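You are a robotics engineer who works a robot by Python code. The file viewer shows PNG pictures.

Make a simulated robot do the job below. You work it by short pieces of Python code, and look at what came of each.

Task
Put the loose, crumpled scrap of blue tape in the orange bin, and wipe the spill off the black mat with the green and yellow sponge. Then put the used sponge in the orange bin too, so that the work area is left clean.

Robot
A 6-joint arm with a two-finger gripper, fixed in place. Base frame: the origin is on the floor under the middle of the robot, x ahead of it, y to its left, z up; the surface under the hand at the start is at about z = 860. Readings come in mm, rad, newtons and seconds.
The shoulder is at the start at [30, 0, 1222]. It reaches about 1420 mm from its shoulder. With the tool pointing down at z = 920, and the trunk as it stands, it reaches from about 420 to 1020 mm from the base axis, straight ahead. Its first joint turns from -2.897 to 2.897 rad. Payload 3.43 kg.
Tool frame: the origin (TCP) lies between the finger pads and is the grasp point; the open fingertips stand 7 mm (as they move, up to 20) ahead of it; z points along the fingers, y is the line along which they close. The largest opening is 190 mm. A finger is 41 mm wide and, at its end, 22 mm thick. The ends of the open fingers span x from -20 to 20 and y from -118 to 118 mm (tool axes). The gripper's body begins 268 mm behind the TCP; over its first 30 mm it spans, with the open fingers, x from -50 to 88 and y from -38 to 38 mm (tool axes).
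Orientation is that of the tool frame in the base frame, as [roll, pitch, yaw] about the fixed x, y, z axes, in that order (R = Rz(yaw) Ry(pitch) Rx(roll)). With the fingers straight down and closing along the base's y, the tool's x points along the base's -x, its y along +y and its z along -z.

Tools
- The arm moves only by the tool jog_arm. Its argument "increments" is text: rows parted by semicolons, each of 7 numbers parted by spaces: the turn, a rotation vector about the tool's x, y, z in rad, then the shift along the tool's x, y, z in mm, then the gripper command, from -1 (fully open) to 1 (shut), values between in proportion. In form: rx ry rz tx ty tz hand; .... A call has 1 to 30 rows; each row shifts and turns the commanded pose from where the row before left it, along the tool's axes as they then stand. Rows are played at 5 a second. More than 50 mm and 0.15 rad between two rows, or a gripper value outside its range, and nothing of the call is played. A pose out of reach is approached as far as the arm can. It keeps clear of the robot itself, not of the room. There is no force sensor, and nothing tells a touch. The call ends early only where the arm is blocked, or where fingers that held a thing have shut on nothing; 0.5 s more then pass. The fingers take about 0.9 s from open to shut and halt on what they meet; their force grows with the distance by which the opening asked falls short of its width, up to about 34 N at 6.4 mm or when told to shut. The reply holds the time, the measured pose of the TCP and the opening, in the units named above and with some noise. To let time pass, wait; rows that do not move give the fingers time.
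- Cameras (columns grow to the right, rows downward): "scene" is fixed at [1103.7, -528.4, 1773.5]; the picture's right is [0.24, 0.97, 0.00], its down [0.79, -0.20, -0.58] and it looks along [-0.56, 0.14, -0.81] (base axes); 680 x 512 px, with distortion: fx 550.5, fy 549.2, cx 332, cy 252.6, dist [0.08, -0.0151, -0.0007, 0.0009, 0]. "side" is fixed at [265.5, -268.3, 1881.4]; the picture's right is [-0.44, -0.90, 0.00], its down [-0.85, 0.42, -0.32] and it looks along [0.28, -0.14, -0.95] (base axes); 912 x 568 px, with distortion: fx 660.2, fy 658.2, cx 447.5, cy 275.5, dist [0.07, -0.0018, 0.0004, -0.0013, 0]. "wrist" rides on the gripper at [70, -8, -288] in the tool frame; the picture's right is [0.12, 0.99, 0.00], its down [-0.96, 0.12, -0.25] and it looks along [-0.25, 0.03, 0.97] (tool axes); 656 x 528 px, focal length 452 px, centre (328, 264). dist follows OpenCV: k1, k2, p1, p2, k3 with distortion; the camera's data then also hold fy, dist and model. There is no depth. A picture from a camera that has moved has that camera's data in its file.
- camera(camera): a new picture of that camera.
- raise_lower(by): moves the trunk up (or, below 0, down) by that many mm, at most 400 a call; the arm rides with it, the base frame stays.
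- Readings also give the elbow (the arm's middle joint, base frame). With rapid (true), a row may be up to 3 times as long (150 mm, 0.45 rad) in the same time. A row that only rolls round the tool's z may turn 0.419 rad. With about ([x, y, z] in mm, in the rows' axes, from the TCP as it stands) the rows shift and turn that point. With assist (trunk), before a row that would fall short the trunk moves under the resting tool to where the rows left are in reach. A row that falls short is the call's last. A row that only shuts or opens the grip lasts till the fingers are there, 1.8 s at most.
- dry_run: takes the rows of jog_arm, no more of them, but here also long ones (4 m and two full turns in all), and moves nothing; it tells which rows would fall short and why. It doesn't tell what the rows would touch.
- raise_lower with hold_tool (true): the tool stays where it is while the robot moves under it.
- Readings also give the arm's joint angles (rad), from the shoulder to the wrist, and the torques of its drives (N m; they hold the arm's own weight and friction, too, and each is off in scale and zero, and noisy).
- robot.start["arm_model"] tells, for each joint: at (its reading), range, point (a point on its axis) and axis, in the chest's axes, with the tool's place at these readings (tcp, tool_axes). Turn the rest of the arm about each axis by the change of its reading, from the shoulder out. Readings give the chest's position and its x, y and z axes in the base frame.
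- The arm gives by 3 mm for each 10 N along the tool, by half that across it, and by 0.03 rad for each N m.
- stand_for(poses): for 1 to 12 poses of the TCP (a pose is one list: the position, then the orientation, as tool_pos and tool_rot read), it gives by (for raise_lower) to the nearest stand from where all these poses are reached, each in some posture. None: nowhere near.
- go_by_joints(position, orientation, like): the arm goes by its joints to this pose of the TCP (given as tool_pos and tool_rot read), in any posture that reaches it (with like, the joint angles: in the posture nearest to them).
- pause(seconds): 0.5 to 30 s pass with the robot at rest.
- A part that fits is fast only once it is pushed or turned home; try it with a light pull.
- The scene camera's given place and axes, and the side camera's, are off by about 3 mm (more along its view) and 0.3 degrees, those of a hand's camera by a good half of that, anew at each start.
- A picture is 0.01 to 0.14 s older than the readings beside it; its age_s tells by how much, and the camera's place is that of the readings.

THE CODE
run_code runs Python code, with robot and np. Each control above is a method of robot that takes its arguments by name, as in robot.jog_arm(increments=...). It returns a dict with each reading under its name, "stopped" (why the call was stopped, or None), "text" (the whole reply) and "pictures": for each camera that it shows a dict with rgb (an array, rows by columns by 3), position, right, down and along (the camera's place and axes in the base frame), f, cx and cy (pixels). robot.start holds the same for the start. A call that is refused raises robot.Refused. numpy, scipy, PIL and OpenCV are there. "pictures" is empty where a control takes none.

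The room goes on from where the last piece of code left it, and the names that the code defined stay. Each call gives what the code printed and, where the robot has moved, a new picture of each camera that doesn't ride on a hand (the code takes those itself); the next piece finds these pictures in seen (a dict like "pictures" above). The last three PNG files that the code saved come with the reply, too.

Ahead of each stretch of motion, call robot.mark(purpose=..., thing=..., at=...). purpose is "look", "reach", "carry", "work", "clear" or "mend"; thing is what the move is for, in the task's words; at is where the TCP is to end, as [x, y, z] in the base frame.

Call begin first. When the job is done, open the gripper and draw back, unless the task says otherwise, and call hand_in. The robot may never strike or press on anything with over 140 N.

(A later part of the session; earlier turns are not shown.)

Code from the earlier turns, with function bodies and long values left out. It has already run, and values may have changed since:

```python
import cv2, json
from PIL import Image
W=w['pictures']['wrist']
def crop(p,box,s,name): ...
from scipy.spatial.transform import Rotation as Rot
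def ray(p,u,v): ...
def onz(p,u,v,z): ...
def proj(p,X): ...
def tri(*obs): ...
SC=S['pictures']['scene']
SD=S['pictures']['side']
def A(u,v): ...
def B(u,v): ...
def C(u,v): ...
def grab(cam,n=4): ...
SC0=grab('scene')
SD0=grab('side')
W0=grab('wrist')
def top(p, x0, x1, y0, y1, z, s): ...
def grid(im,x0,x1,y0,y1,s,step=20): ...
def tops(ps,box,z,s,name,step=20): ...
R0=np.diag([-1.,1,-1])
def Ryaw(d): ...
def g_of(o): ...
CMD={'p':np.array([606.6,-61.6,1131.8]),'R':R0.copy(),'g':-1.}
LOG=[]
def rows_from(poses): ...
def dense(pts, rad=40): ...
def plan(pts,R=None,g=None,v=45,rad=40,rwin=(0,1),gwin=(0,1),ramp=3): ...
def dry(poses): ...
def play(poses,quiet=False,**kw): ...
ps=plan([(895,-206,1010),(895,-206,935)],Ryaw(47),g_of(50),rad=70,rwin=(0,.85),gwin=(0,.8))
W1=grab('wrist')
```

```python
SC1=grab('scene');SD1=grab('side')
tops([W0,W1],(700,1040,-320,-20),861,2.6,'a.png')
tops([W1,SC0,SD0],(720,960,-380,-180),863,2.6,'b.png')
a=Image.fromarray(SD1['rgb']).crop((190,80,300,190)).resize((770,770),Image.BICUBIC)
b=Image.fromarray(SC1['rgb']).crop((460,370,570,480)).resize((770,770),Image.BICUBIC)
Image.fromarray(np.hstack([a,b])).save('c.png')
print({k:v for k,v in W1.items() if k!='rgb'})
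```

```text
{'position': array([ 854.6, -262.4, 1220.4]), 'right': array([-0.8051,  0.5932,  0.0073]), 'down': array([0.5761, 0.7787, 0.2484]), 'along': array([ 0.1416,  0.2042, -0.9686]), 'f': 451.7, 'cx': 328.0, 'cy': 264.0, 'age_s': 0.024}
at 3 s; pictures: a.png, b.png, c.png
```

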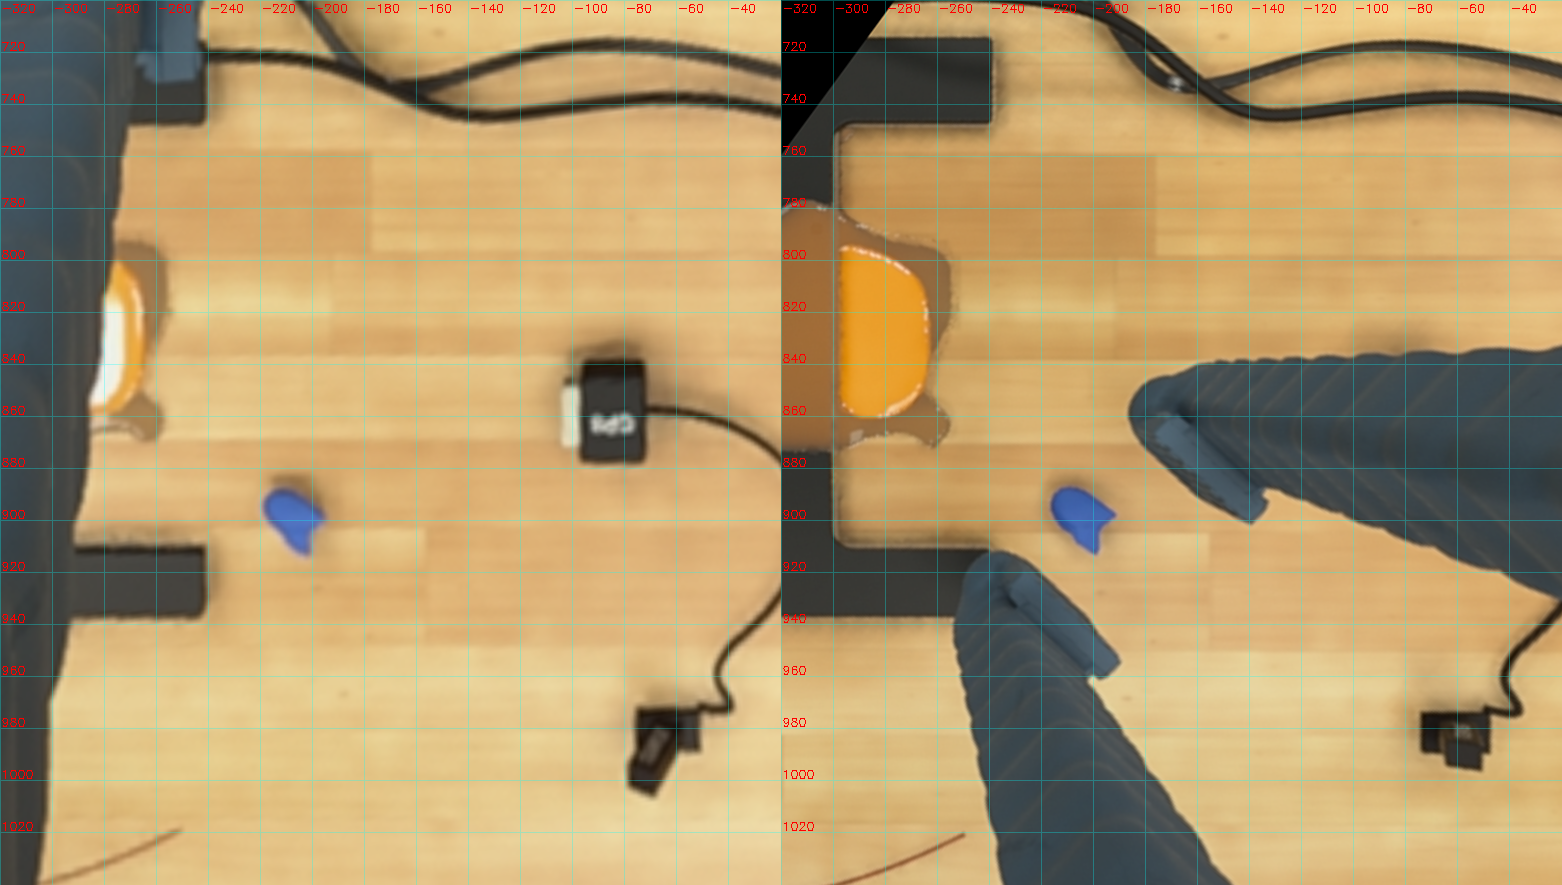

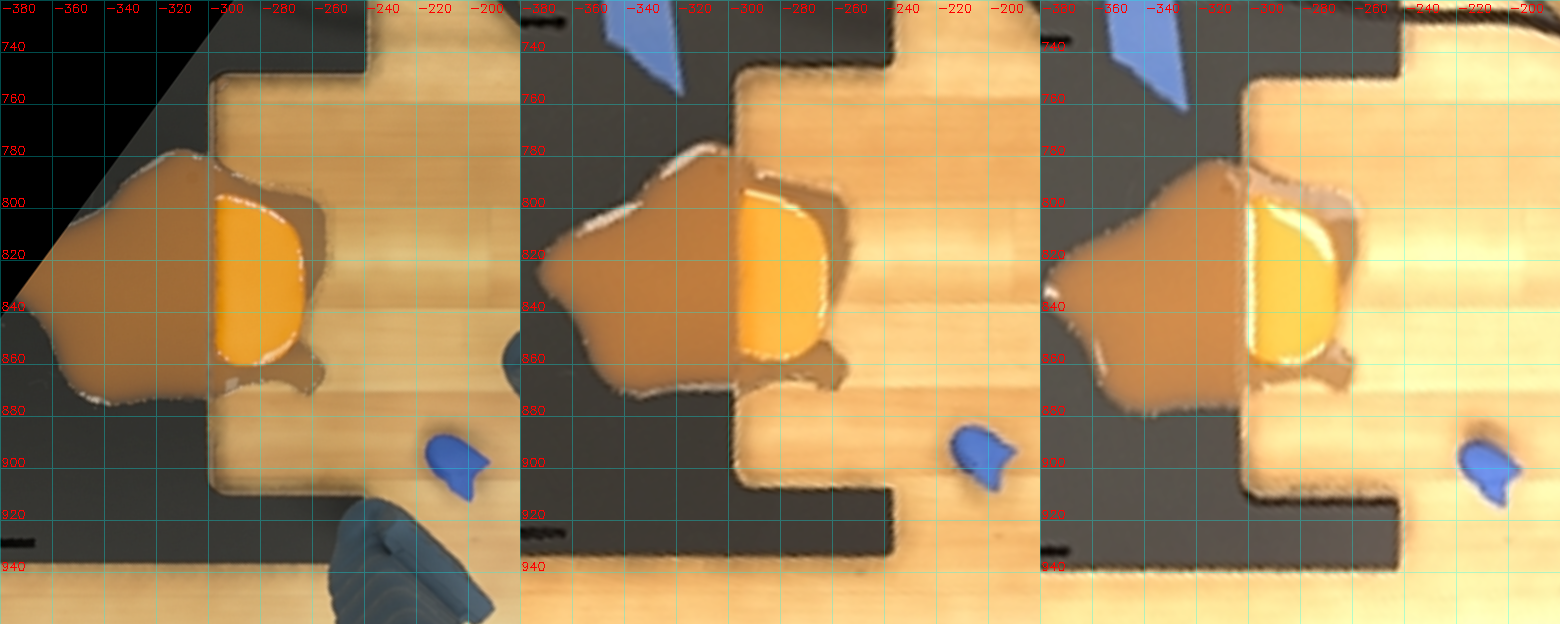

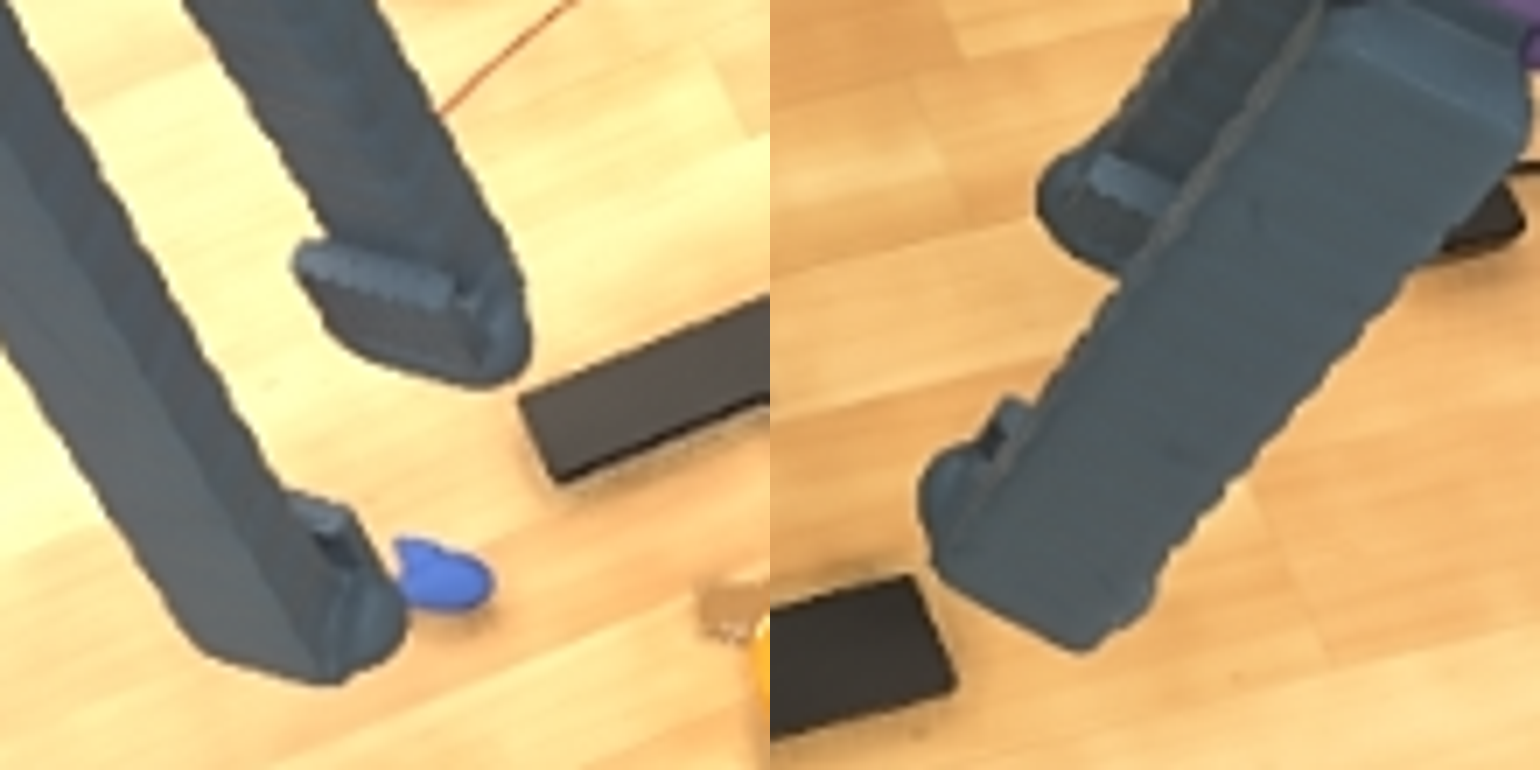

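```python
from scipy.optimize import least_squares
def woodmask(im):
    h=cv2.cvtColor(im,cv2.COLOR_RGB2HSV)
    m=(h[...,0]>=12)&(h[...,0]<=32)&(h[...,1]>45)&(h[...,1]<165)&(h[...,2]>165)
    return cv2.erode(m.astype(np.uint8),np.ones((15,15),np.uint8))
def hp(im,m):
    g=np.log(im[...,2].astype(np.float32)+20);m=m.astype(np.float32)
    bl=lambda s:cv2.GaussianBlur(g*m,(0,0),s)/(cv2.GaussianBlur(m,(0,0),s)+1e-6)
    return (bl(1.3)-bl(7))*m
def matches(p,q,box,z=861,h=32,sr=9,step=28):
    a=top(p,*box,z,1);b=top(q,*box,z,1);ma=woodmask(a);mb=woodmask(b);ga=hp(a,ma);gb=hp(b,mb);out=[]
    for i in range(h+sr,a.shape[0]-h-sr,step):
        for j in range(h+sr,a.shape[1]-h-sr,step):
            if ma[i-h:i+h,j-h:j+h].mean()<.85 or mb[i-h:i+h,j-h:j+h].mean()<.85: continue
            c=cv2.matchTemplate(gb[i-h-sr:i+h+sr,j-h-sr:j+h+sr],ga[i-h:i+h,j-h:j+h],cv2.TM_CCOEFF_NORMED)
            k,l=np.unravel_index(c.argmax(),c.shape)
            if c.max()<.7 or min(k,l)==0 or max(k,l)==2*sr: continue
            ck=2*c[k,l]-c[k-1,l]-c[k+1,l];cl=2*c[k,l]-c[k,l-1]-c[k,l+1]
            dk=k-sr+(c[k+1,l]-c[k-1,l])/2/ck;dl=l-sr+(c[k,l+1]-c[k,l-1])/2/cl
            X=np.array([box[0]+i,box[2]+j,z]);
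            out.append((proj(p,X)[0],proj(q,X+[dk,dl,0])[0],np.array([.15+.12*np.sqrt((1-c.max())/ck),.15+.2*np.sqrt((1-c.max())/cl)]),X,dk,dl))
    return out
V={'sc':SC0,'sd':SD0,'w0':W0,'w1':W1}
box=(340,1100,-950,300)
M={}
for a,b in [('sc','sd'),('w0','sc'),('w0','sd'),('w1','sc'),('w1','sd'),('w1','w0')]:
    M[a,b]=matches(V[a],V[b],box);print(a,b,len(M[a,b]),np.median([m[4:] for m in M[a,b]],0).round(1) if M[a,b] else '')
def camrays(p,uv):
    K=np.array([[p['f'],0,p['cx']],[0,p.get('fy',p['f']),p['cy']],[0,0,1.]])
    x=cv2.undistortPoints(np.array(uv,float)[:,None],K,np.array(p.get('dist',np.zeros(5)),float))[:,0]
    return np.c_[x,np.ones(len(x))]
def adj(p,d):
    R=np.stack([p['right'],p['down'],p['along']],1);q=dict(p);q['position']=p['position']+R@d[:3]
    R=R@Rot.from_rotvec(d[3:]).as_matrix();q['right'],q['down'],q['along']=R.T;return q
def hit(p,c,z):
    r=c@np.stack([p['right'],p['down'],p['along']]);return p['position']+r*((z-p['position'][2])/r[:,2])[:,None]
def BA(V,M,zs=6):
    ws=[k for k in V if k[0]=='w']
    D={k:(camrays(V[k[0]],[m[0] for m in ms]),camrays(V[k[1]],[m[1] for m in ms]),np.array([m[2] for m in ms])) for k,ms in M.items() if ms}
    sf=np.array([2,2,4,.0035,.0035,.0035]);sw=sf*.55;sn=np.array([.4,.4,.4,.0008,.0008,.0008])
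    def cams(x):
        c={'sc':adj(V['sc'],x[1:7]*sf),'sd':adj(V['sd'],x[7:13]*sf)}
        for i,k in enumerate(ws): c[k]=adj(V[k],x[13:19]*sw+x[19+6*i:25+6*i]*sn)
        return c
    def res(x):
        c=cams(x);z=860+x[0]*zs;o=[x]
        for (a,b),(ra,rb,s) in D.items():
            e=((hit(c[a],ra,z)-hit(c[b],rb,z))[:,:2]/s/1.5).ravel();o.append(np.sign(e)*np.sqrt(np.log1p(e*e)))
        return np.concatenate(o)
    s=least_squares(res,np.zeros(19+6*len(ws)));cov=np.linalg.inv(s.jac.T@s.jac);x=s.x
    print('z',860+x[0]*zs,'+-',np.sqrt(cov[0,0])*zs,'rms',np.sqrt(np.mean(s.fun**2)));print(x.round(1))
    return cams(x),{'scene':x[1:7]*sf,'side':x[7:13]*sf,'wrist':x[13:19]*sw},860+x[0]*zs
CV,DEL,ZT=BA(V,M)
```

```text
sc sd 119 [ 3.1 -4.4]
w0 sc 119 [-1.1  3.5]
w0 sd 122 [ 1.9 -0.9]
w1 sc 19 [-2.3  1.9]
w1 sd 18 [ 0.9 -2.7]
w1 w0 25 [-1.8 -1.3]
z 862.6564197921427 +- 1.6512860560224933 rms 0.280121310287613
[ 0.4  0.1  0.2  0.1 -0.2 -0.2 -0.1  0.2  0.4  0.7 -0.3 -0.9  0.   0.8
  0.3 -0.3 -0.2  0.4 -0.2  0.1  0.6 -0.5 -0.8 -0.1  0.1  0.2 -0.4  0.4
  0.7  0.2 -0.1]
at 3 s; pictures: none, as the robot has not moved
```

```python
def G(cam,n=4): return adj(grab(cam,n),DEL[cam])
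def bluec(p,X,r=22):
    u,v=proj(p,X)[0].astype(int);im=p['rgb'][v-r:v+r,u-r:u+r].astype(float)
    m=(im[...,2]-im[...,0])>0;ys,xs=np.nonzero(m);return (p,xs.mean()+u-r,ys.mean()+v-r)
X=[896,-206,868]
print(tri(bluec(CV['sc'],X,12),bluec(CV['sd'],X,10),bluec(CV['w0'],X,14),bluec(CV['w1'],X,20)))
def A(u,v): return (CV['sd'],220+(u+.5)/5-.5,70+(v+.5)/5-.5)
def B(u,v): return (CV['sc'],290+(u+.5)/5-.5,320+(v+.5)/5-.5)
print('slot1',tri(A(591,202),B(561,822),(CV['w1'],152,80.7)))
print('mat c3',tri(A(430,790),B(765,197),(CV['w1'],459.7,85)))
print('green',tri(A(949,419),B(217,453)))
def foot(im,box,s,c,yaw,op,col=(255,0,255)):
    R=Ryaw(yaw)
    for sg in(-1,1):
        P=[np.array(c)+R[:2,0]*a+R[:2,1]*sg*b for a,b in[(-20.5,op/2),(20.5,op/2),(20.5,op/2+22),(-20.5,op/2+22)]]
        cv2.polylines(im,[np.array([[(p[1]-box[2])*s,(p[0]-box[0])*s] for p in P],np.int32)],True,col,1)
    return im
box=(840,950,-260,-150);ims=[]
for k in('w1','sc'):
    ims.append(foot(grid(top(CV[k],*box,868,7),*box,7,10),box,7,(898.5,-201),55,30))
Image.fromarray(np.hstack(ims)).save('a.png')
```

```text
(array([ 896.7, -204.8,  867.2]), [0.1, 0.2, 0.2, 0.2])
slot1 (array([ 926.8, -374.6,  868. ]), [0.2, 0.1, 0.3])
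mat c3 (array([ 746.5, -239.1,  866. ]), [0.4, 0.3, 0.3])
green (array([ 792.6, -450.2,  873.3]), [0.1, 0.1])
at 3 s; pictures: a.png
```

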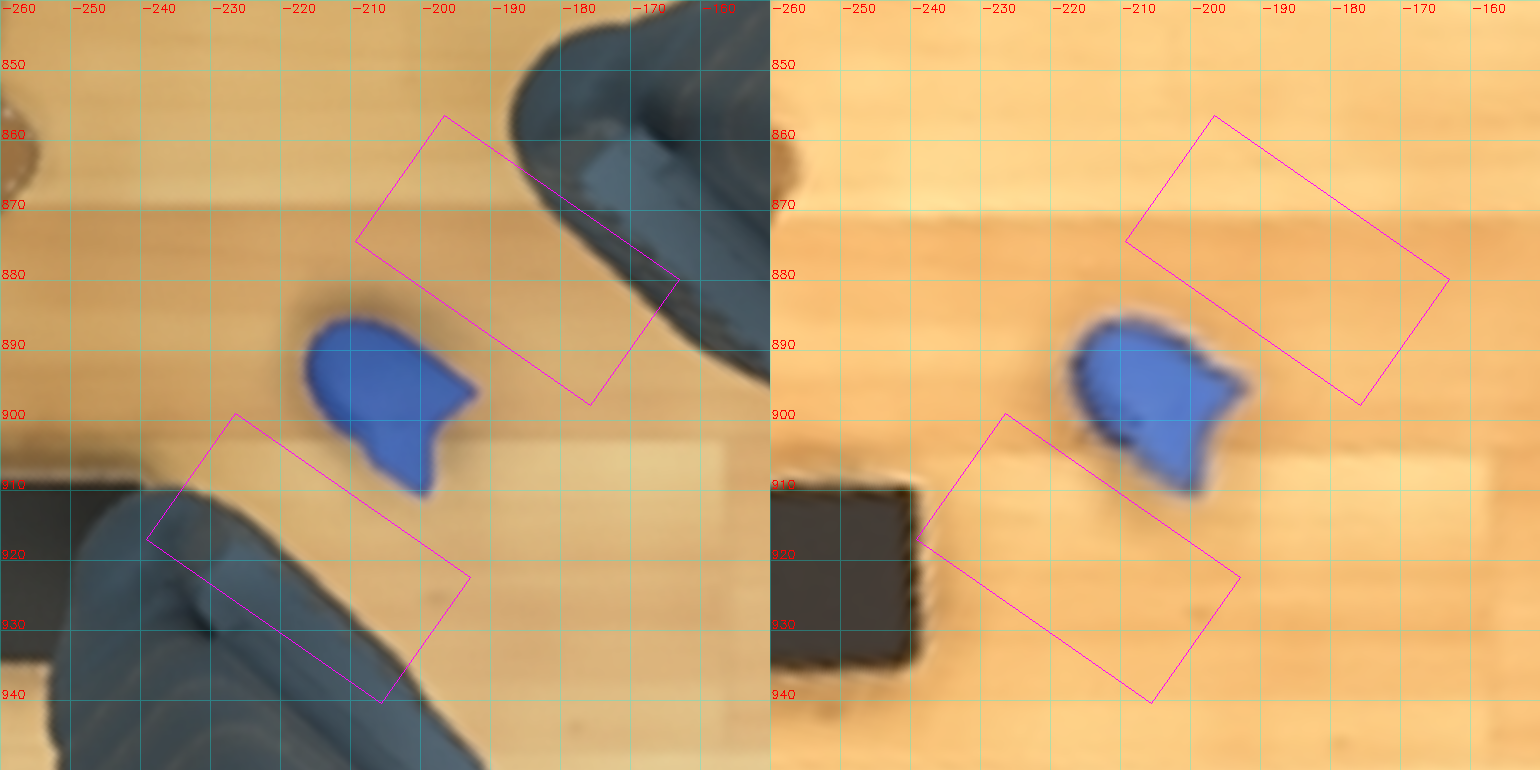

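```python
robot.mark(purpose='reach',thing='crumpled scrap of blue tape',at=[898.5,-199.5,883])
ps=plan([(898.5,-199.3,905),(898.5,-199.3,883.5)],Ryaw(55),g_of(28),v=18,rad=10,rwin=(0,.7),gwin=(0,.5),ramp=2)
r=play(ps)
W2=G('wrist');SD2=G('side');SC2=G('scene')
crop(W2,(228,170,428,340),6,'a.png')
def pair(X,name,r=55,s=7,ps=None):
    ims=[]
    for p in ps or (G('side'),G('scene')):
        u,v=proj(p,X)[0].round().astype(int);ims.append(Image.fromarray(p['rgb']).crop((u-r,v-r,u+r,v+r)).resize((2*r*s,2*r*s),Image.BICUBIC))
    Image.fromarray(np.hstack(ims)).save(name)
pair([898,-200,870],'b.png',ps=(SD2,SC2))
```

```text
cmd [ 898.5 -199.3  883.5] stopped None
t: 4.5
tool_pos: [899.8, -199.3, 884.5]
tool_rot: [-3.137, -0.001, -2.184]
opening: 28.4
joint angles: [0.225, 0.993, 0.0, 1.143, -0.002, 0.998, -1.182]
joint torques: [-0.04, -60.41, -0.32, -16.67, -0.05, 0.24, -0.44]
elbow: [520.2, -110.6, 1496.6]
joints allow a turn about the tool's z of: [4.189, -1.745]
trunk travel left (down, up): [-199.0, 241.0]
chest position: [1.0, 0.1, 1220.8]
chest axes: [[1.0, -0.0001, -0.0008], [0.0001, 1.0, -0.0001], [0.0008, 0.0001, 1.0]]
at 5 s; pictures: scene, side, a.png, b.png
```

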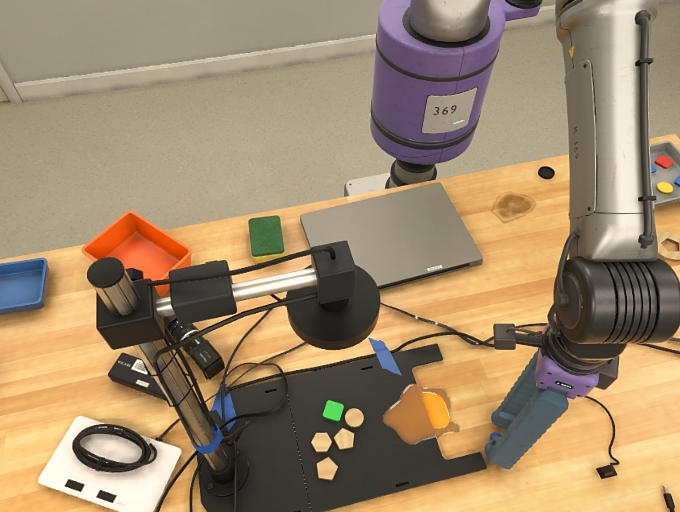

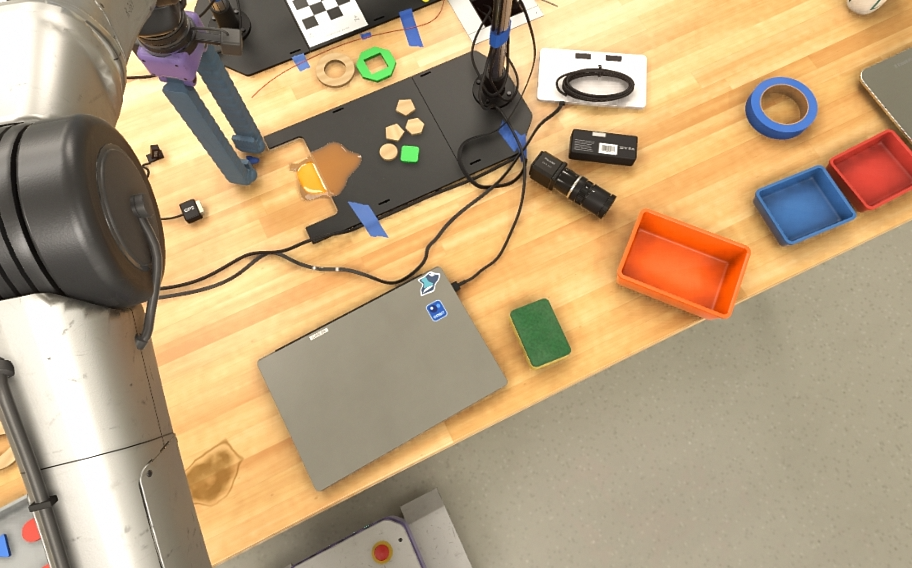

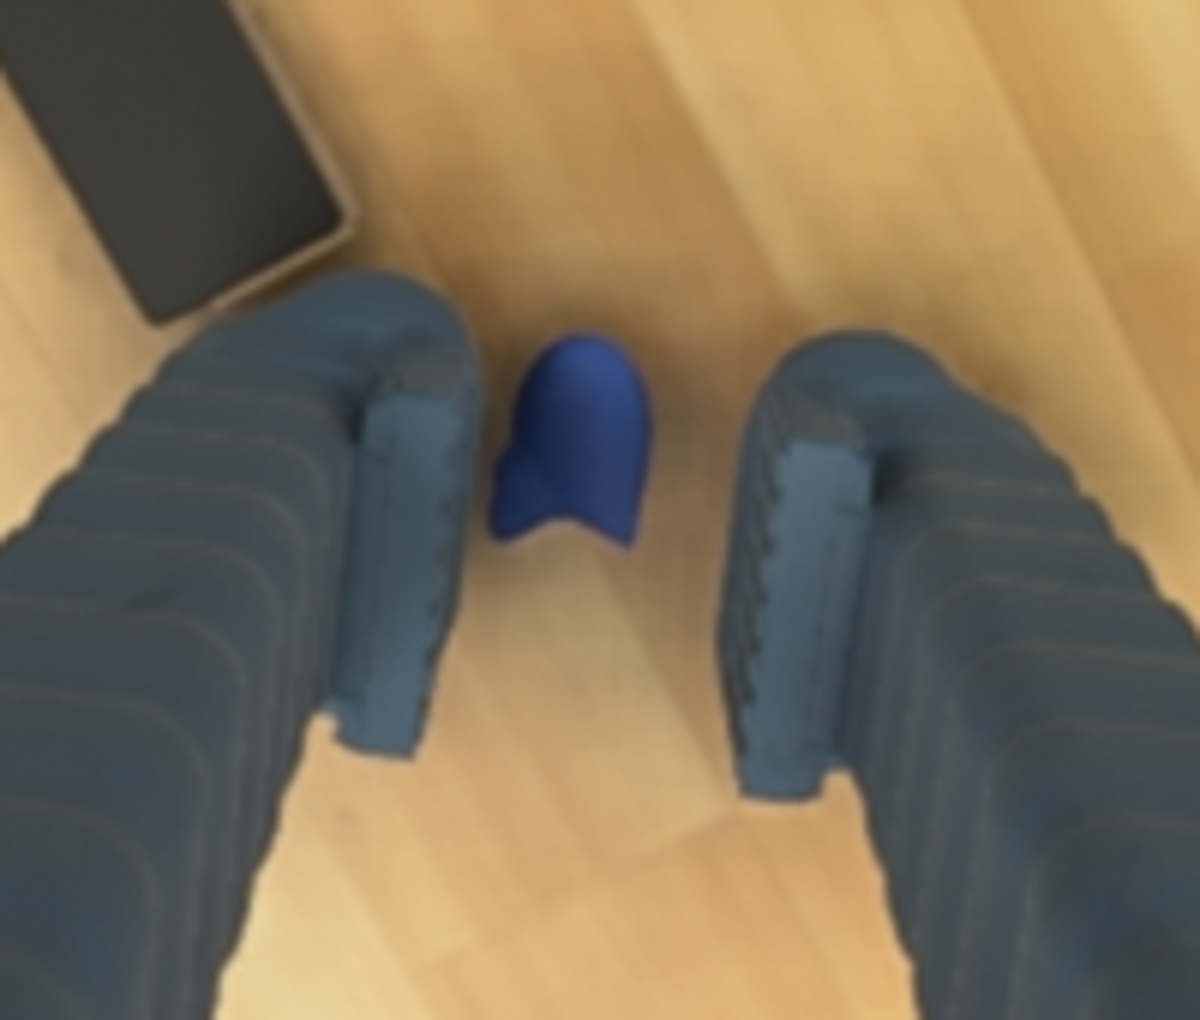

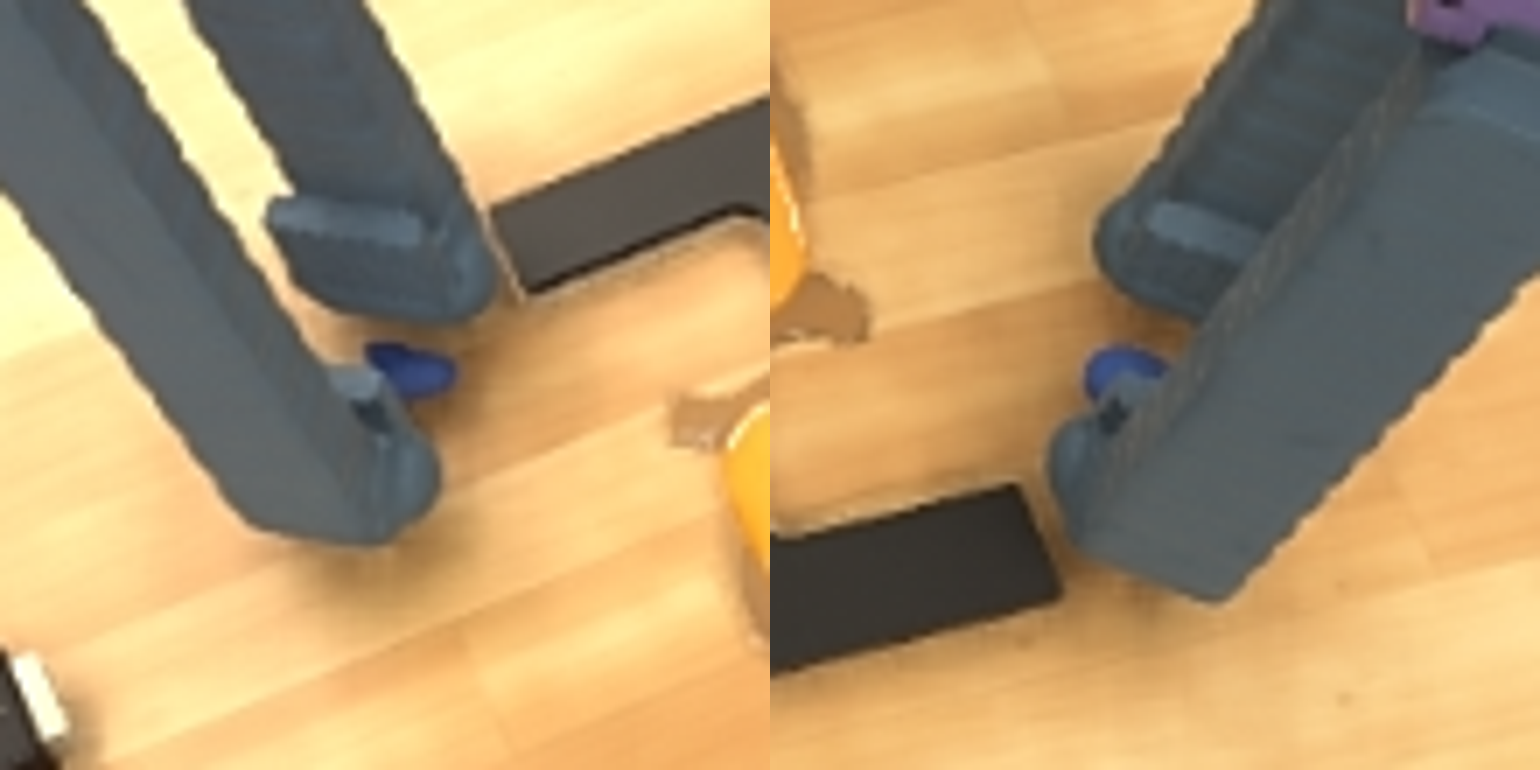

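```python
def Rof(r): return Rot.from_euler('xyz',r['tool_rot']).as_matrix()
def pp(p,X,u,v,r=55,s=7):
    c=proj(p,X)[0].round();return c[0]-r+(u+.5)/s-.5,c[1]-r+(v+.5)/s-.5
Rm=Rof(r);pm=np.array(r['tool_pos'])
for z in(860,864,868,872):
    print(z,[ (Rm.T@(onz(SD2,*pp(SD2,[898,-200,870],*a),z)-pm)).round(1) for a in[(245,528),(372,545)]],[(Rm.T@(onz(SC2,*pp(SC2,[898,-200,870],a[0]-770,a[1]),z)-pm)).round(1) for a in[(1075,555),(1218,604)]])
c=robot.camera(camera='wrist');print(c.keys())
```

```text
860 [array([-26.6,  39.4,  24.3]), array([ 4.4, 38.8, 24.3])] [array([ 10.6, -38.7,  24.7]), array([-20.8, -37.2,  24.7])]
864 [array([-24.8,  41.1,  20.3]), array([ 6. , 40.5, 20.3])] [array([ 11.2, -40.2,  20.7]), array([-20. , -38.6,  20.7])]
868 [array([-23.1,  42.8,  16.3]), array([ 7.7, 42.2, 16.3])] [array([ 11.9, -41.6,  16.7]), array([-19.3, -40.1,  16.7])]
872 [array([-21.3,  44.5,  12.3]), array([ 9.3, 44. , 12.3])] [array([ 12.5, -43. ,  12.7]), array([-18.5, -41.5,  12.7])]
dict_keys(['stopped', 'text', 'taken', 'pictures'])
at 5 s; pictures: none, as the robot has not moved
```

```python
r=play([(CMD['p'],CMD['R'],g_of(14)),(CMD['p'],CMD['R'],1.0)])
W3=G('wrist');crop(W3,(228,170,428,340),5,'a.png')
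def A(u,v): return (CV['sd'],480+(u+.5)/4-.5,180+(v+.5)/4-.5)
def B(u,v): return (CV['sc'],60+(u+.5)/3.5-.5,190+(v+.5)/3.5-.5)
for a,b in [((116,528),(786,219)),((268,468),(675,235)),((369,692),(658,98)),((213,753),(767,87))]: print(tri(A(*a),B(*b)))
for a,b in [((556,378),(458,212)),((1076,276),(82,210)),((992,546),(247,77))]: print(tri(A(*a),B(*b)))
tops([CV['sd'],CV['sc']],(290,540,-870,-620),918,3,'b.png')
tops([CV['sd'],CV['sc']],(340,500,-560,-400),891,4.7,'c.png',10)
```

```text
cmd [ 898.5 -199.3  883.5] stopped None
t: 6.6
tool_pos: [898.1, -200.0, 886.6]
tool_rot: [-3.141, 0.001, -2.182]
opening: 0.1
joint angles: [0.225, 0.995, 0.0, 1.14, 0.0, 1.005, -1.183]
joint torques: [0.1, -59.46, -0.69, -15.79, -0.05, -1.17, -0.48]
elbow: [520.2, -110.6, 1496.6]
joints allow a turn about the tool's z of: [4.189, -1.745]
trunk travel left (down, up): [-199.0, 241.0]
chest position: [0.9, 0.3, 1220.0]
chest axes: [[1.0, -0.0001, -0.0006], [0.0001, 1.0, 0.0], [0.0006, 0.0, 1.0]]
(array([ 466.9, -468.8,  889.1]), [0.3, 0.3])
(array([ 462.6, -532.2,  889.4]), [1.4, 1.4])
(array([ 367.2, -524.4,  894.3]), [0.6, 0.6])
(array([ 372.6, -460.8,  892.5]), [0.5, 0.5])
(array([ 440.2, -642.3,  917.3]), [0.4, 0.4])
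(array([ 389.7, -838.8,  917. ]), [1.2, 1.2])
(array([ 313.5, -751. ,  915.8]), [1.5, 1.5])
at 7 s; pictures: scene, side, a.png, b.png, c.png
```

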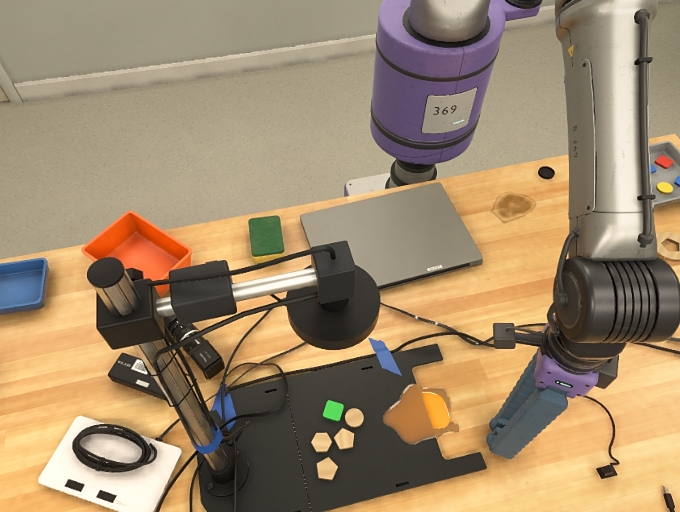

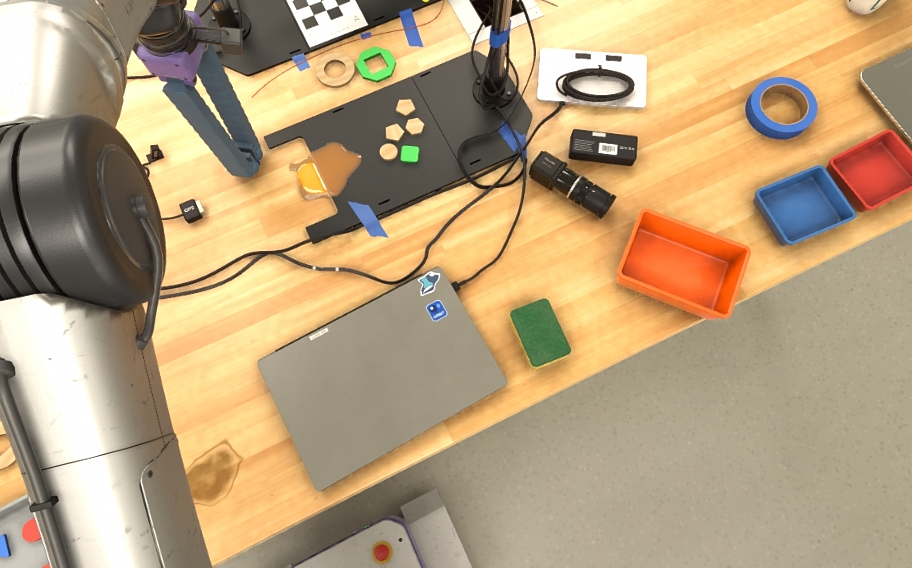

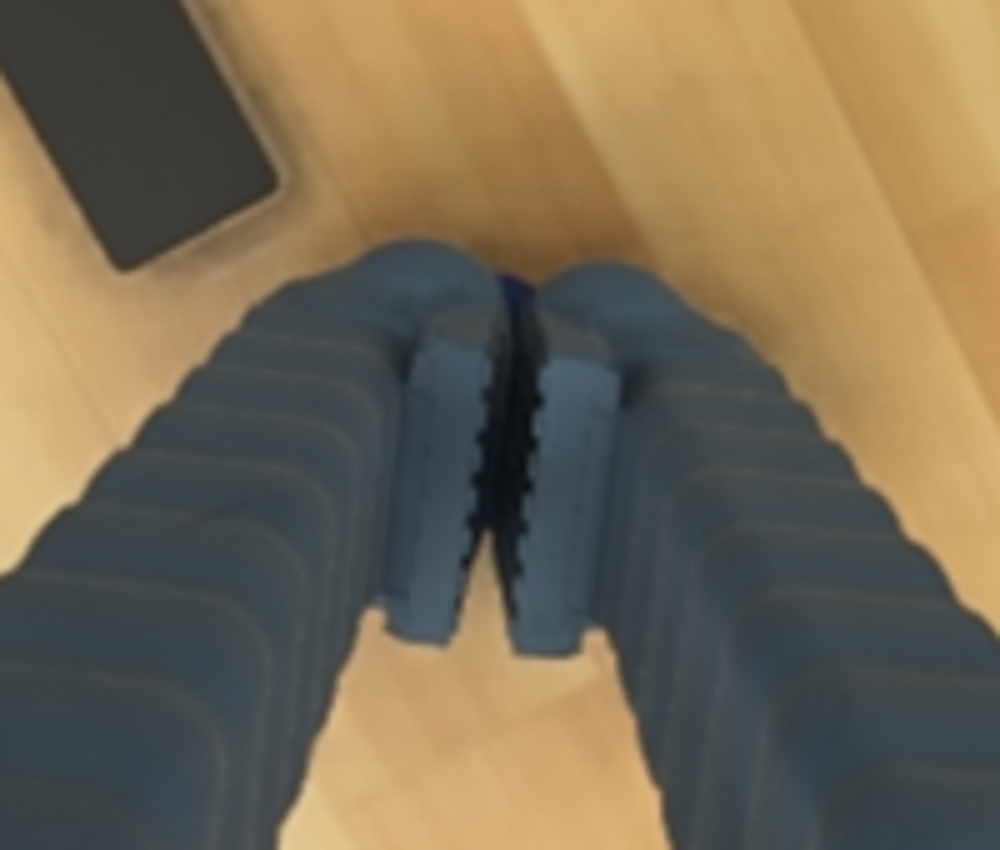

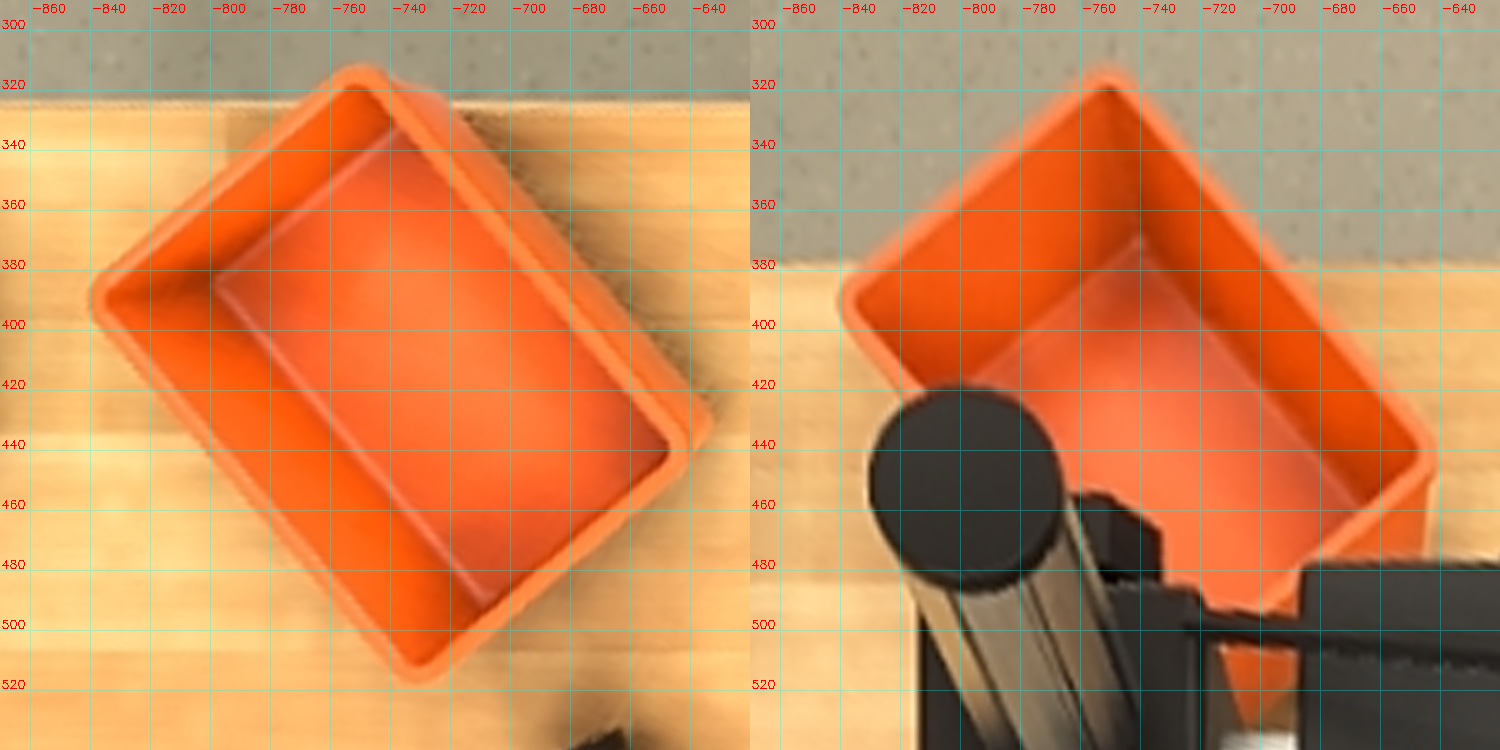

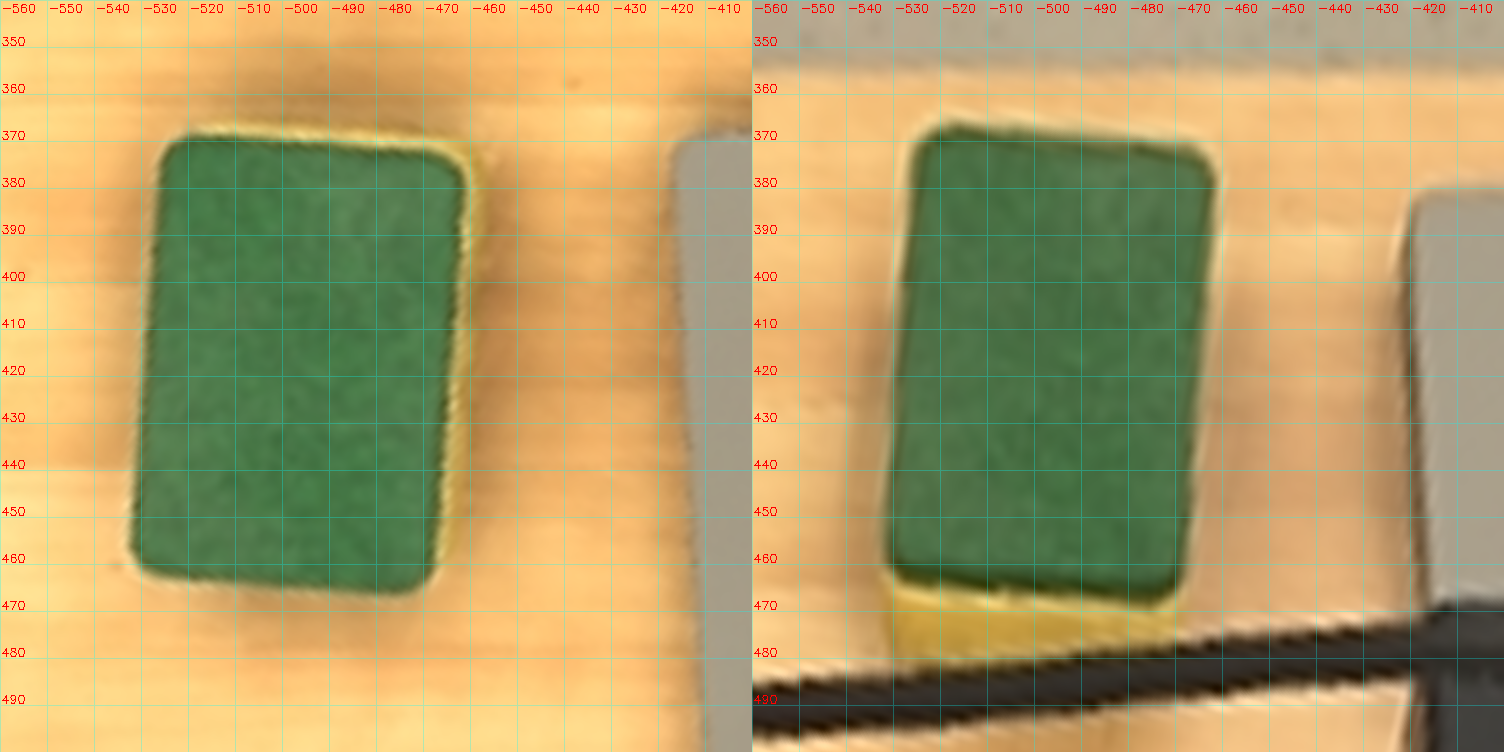

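```python
robot.mark(purpose='mend',thing='crumpled scrap of blue tape',at=[898.5,-200.3,880])
p=CMD['p'].copy();R=CMD['R']
r=play([(p,R,g_of(28)),(np.array([898.5,-200,881.5]),R,g_of(28)),(np.array([898.5,-200.3,879.5]),R,g_of(28))])
W4=G('wrist');crop(W4,(228,170,428,340),6,'a.png');pair([898,-200,870],'b.png')
print(W2['position'],W3['position'],W4['position'])
```

```text
cmd [ 898.5 -200.3  879.5] stopped None
t: 7.7
tool_pos: [897.8, -197.3, 886.1]
tool_rot: [-3.133, 0.0, -2.181]
opening: 27.3
joint angles: [0.223, 0.991, 0.0, 1.15, -0.003, 0.991, -1.182]
joint torques: [4.42, -50.93, -0.72, -15.39, -2.06, -1.69, -0.42]
elbow: [518.7, -113.8, 1497.3]
joints allow a turn about the tool's z of: [4.189, -1.745]
trunk travel left (down, up): [-199.0, 241.0]
chest position: [-0.5, 0.5, 1221.1]
chest axes: [[1.0, 0.0, 0.0002], [0.0, 1.0, -0.0004], [-0.0002, 0.0004, 1.0]]
[ 863.63919795 -257.73046671 1171.05216911] [ 864.59148186 -258.70850116 1173.03161443] [ 862.1852147  -257.80767979 1172.52490312]
at 8 s; pictures: scene, side, a.png, b.png
```

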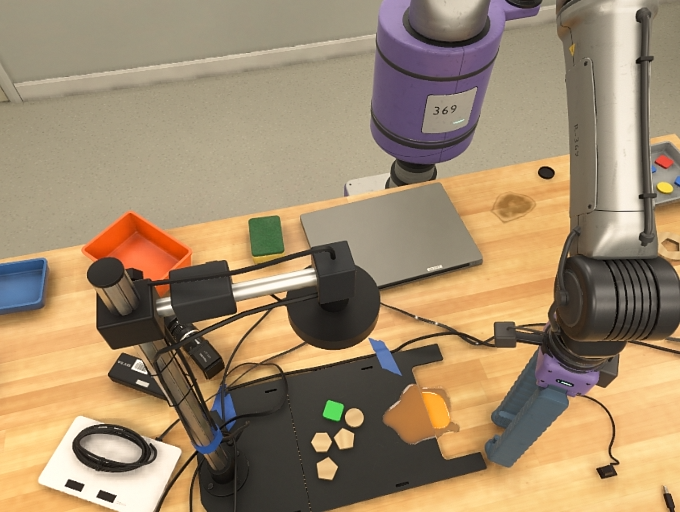

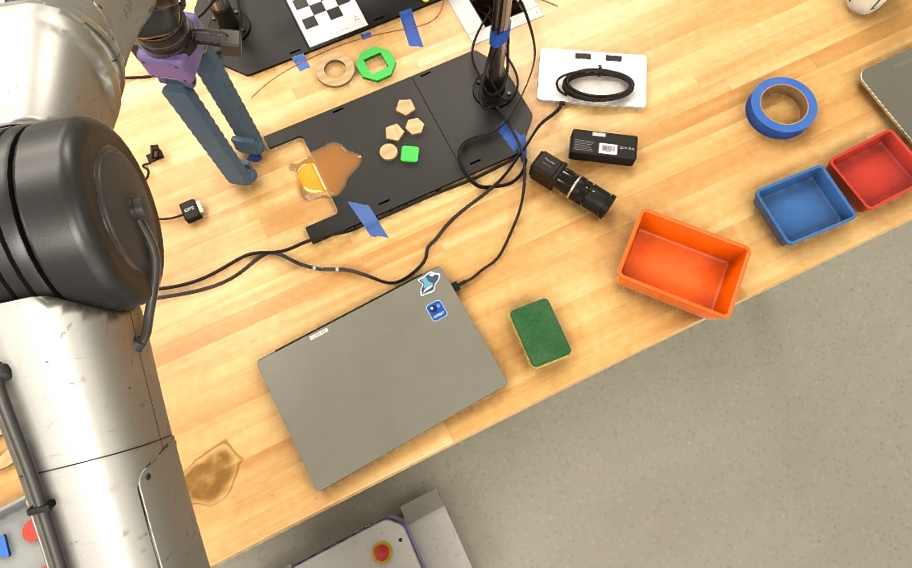

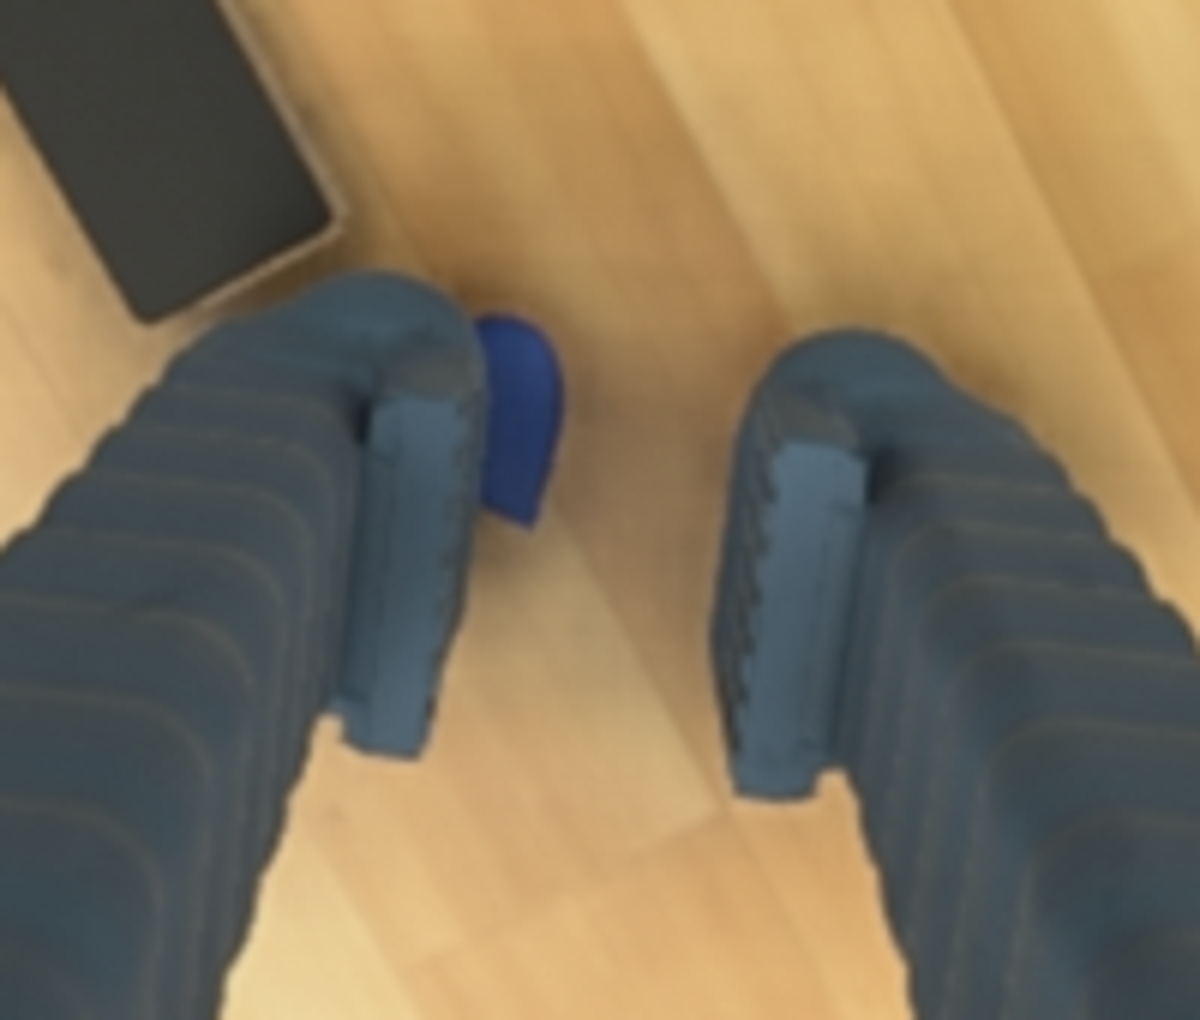

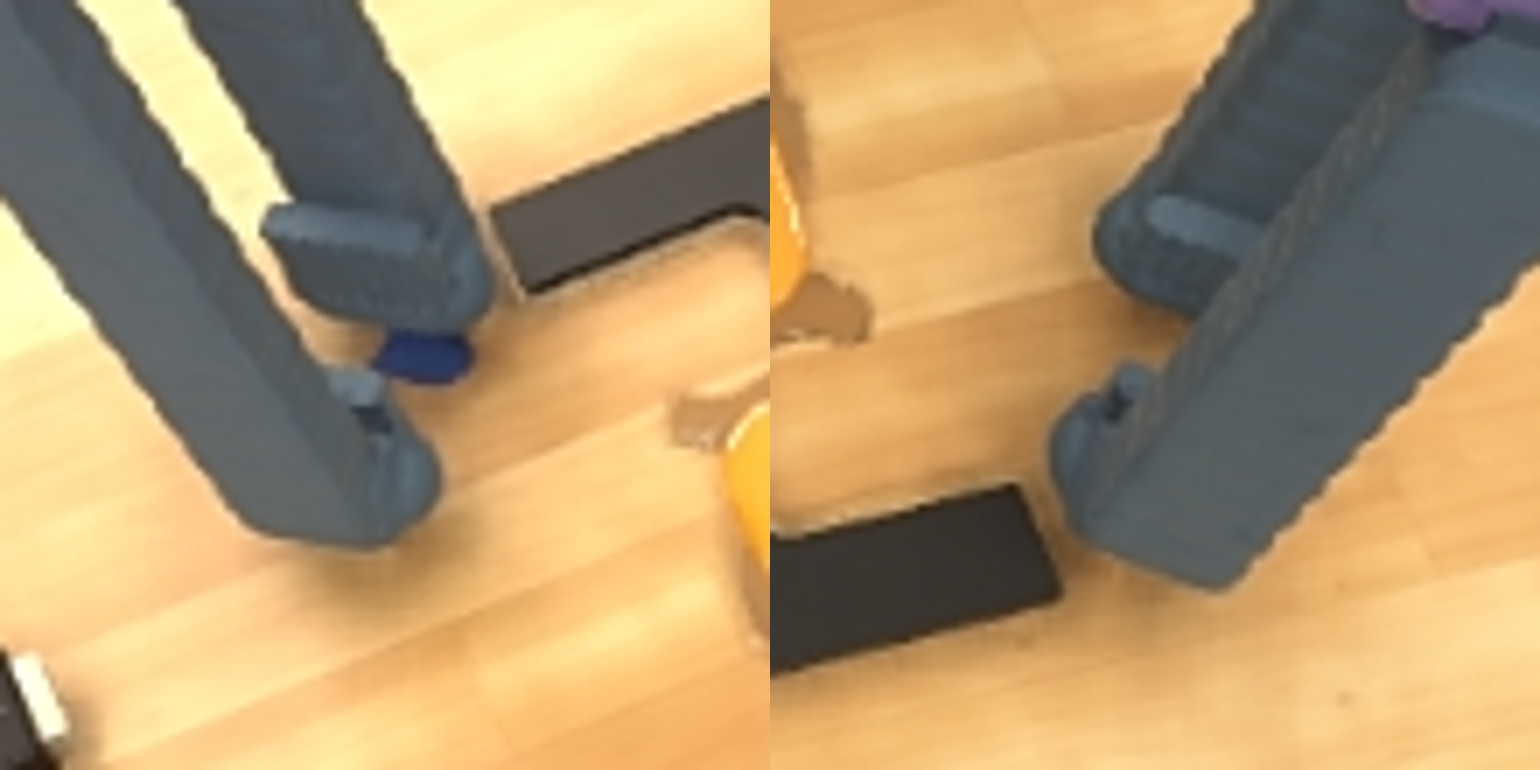

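```python
robot.mark(purpose='mend',thing='crumpled scrap of blue tape',at=[901,-202,898])
R=CMD['R']
r=play([(np.array([898.5,-200,888]),R,g_of(28)),(np.array([898.5,-200,895]),R,g_of(28)),(np.array([901,-202,898]),Ryaw(61),g_of(34))])
W5=G('wrist');SD5=G('side');crop(W5,(228,170,428,340),6,'a.png')
box=(840,950,-260,-150);ims=[]
for p in(W5,SD5):
    ims.append(foot(grid(top(p,*box,866.5,7),*box,7,10),box,7,(903,-205),68,32))
Image.fromarray(np.hstack(ims)).save('b.png')
```

```text
cmd [ 901. -202.  898.] stopped None
t: 9.5
tool_pos: [899.2, -202.9, 898.5]
tool_rot: [-3.14, -0.004, -2.078]
opening: 34.0
joint angles: [0.227, 0.986, 0.0, 1.126, -0.005, 1.028, -1.288]
joint torques: [0.61, -67.12, -0.56, -21.51, -0.06, -0.47, -0.49]
elbow: [514.9, -114.3, 1498.0]
joints allow a turn about the tool's z of: [4.189, -1.571]
trunk travel left (down, up): [-199.0, 241.0]
chest position: [1.1, 1.3, 1220.3]
chest axes: [[1.0, 0.0, -0.0009], [0.0, 1.0, 0.0], [0.0009, 0.0, 1.0]]
at 10 s; pictures: scene, side, a.png, b.png
```

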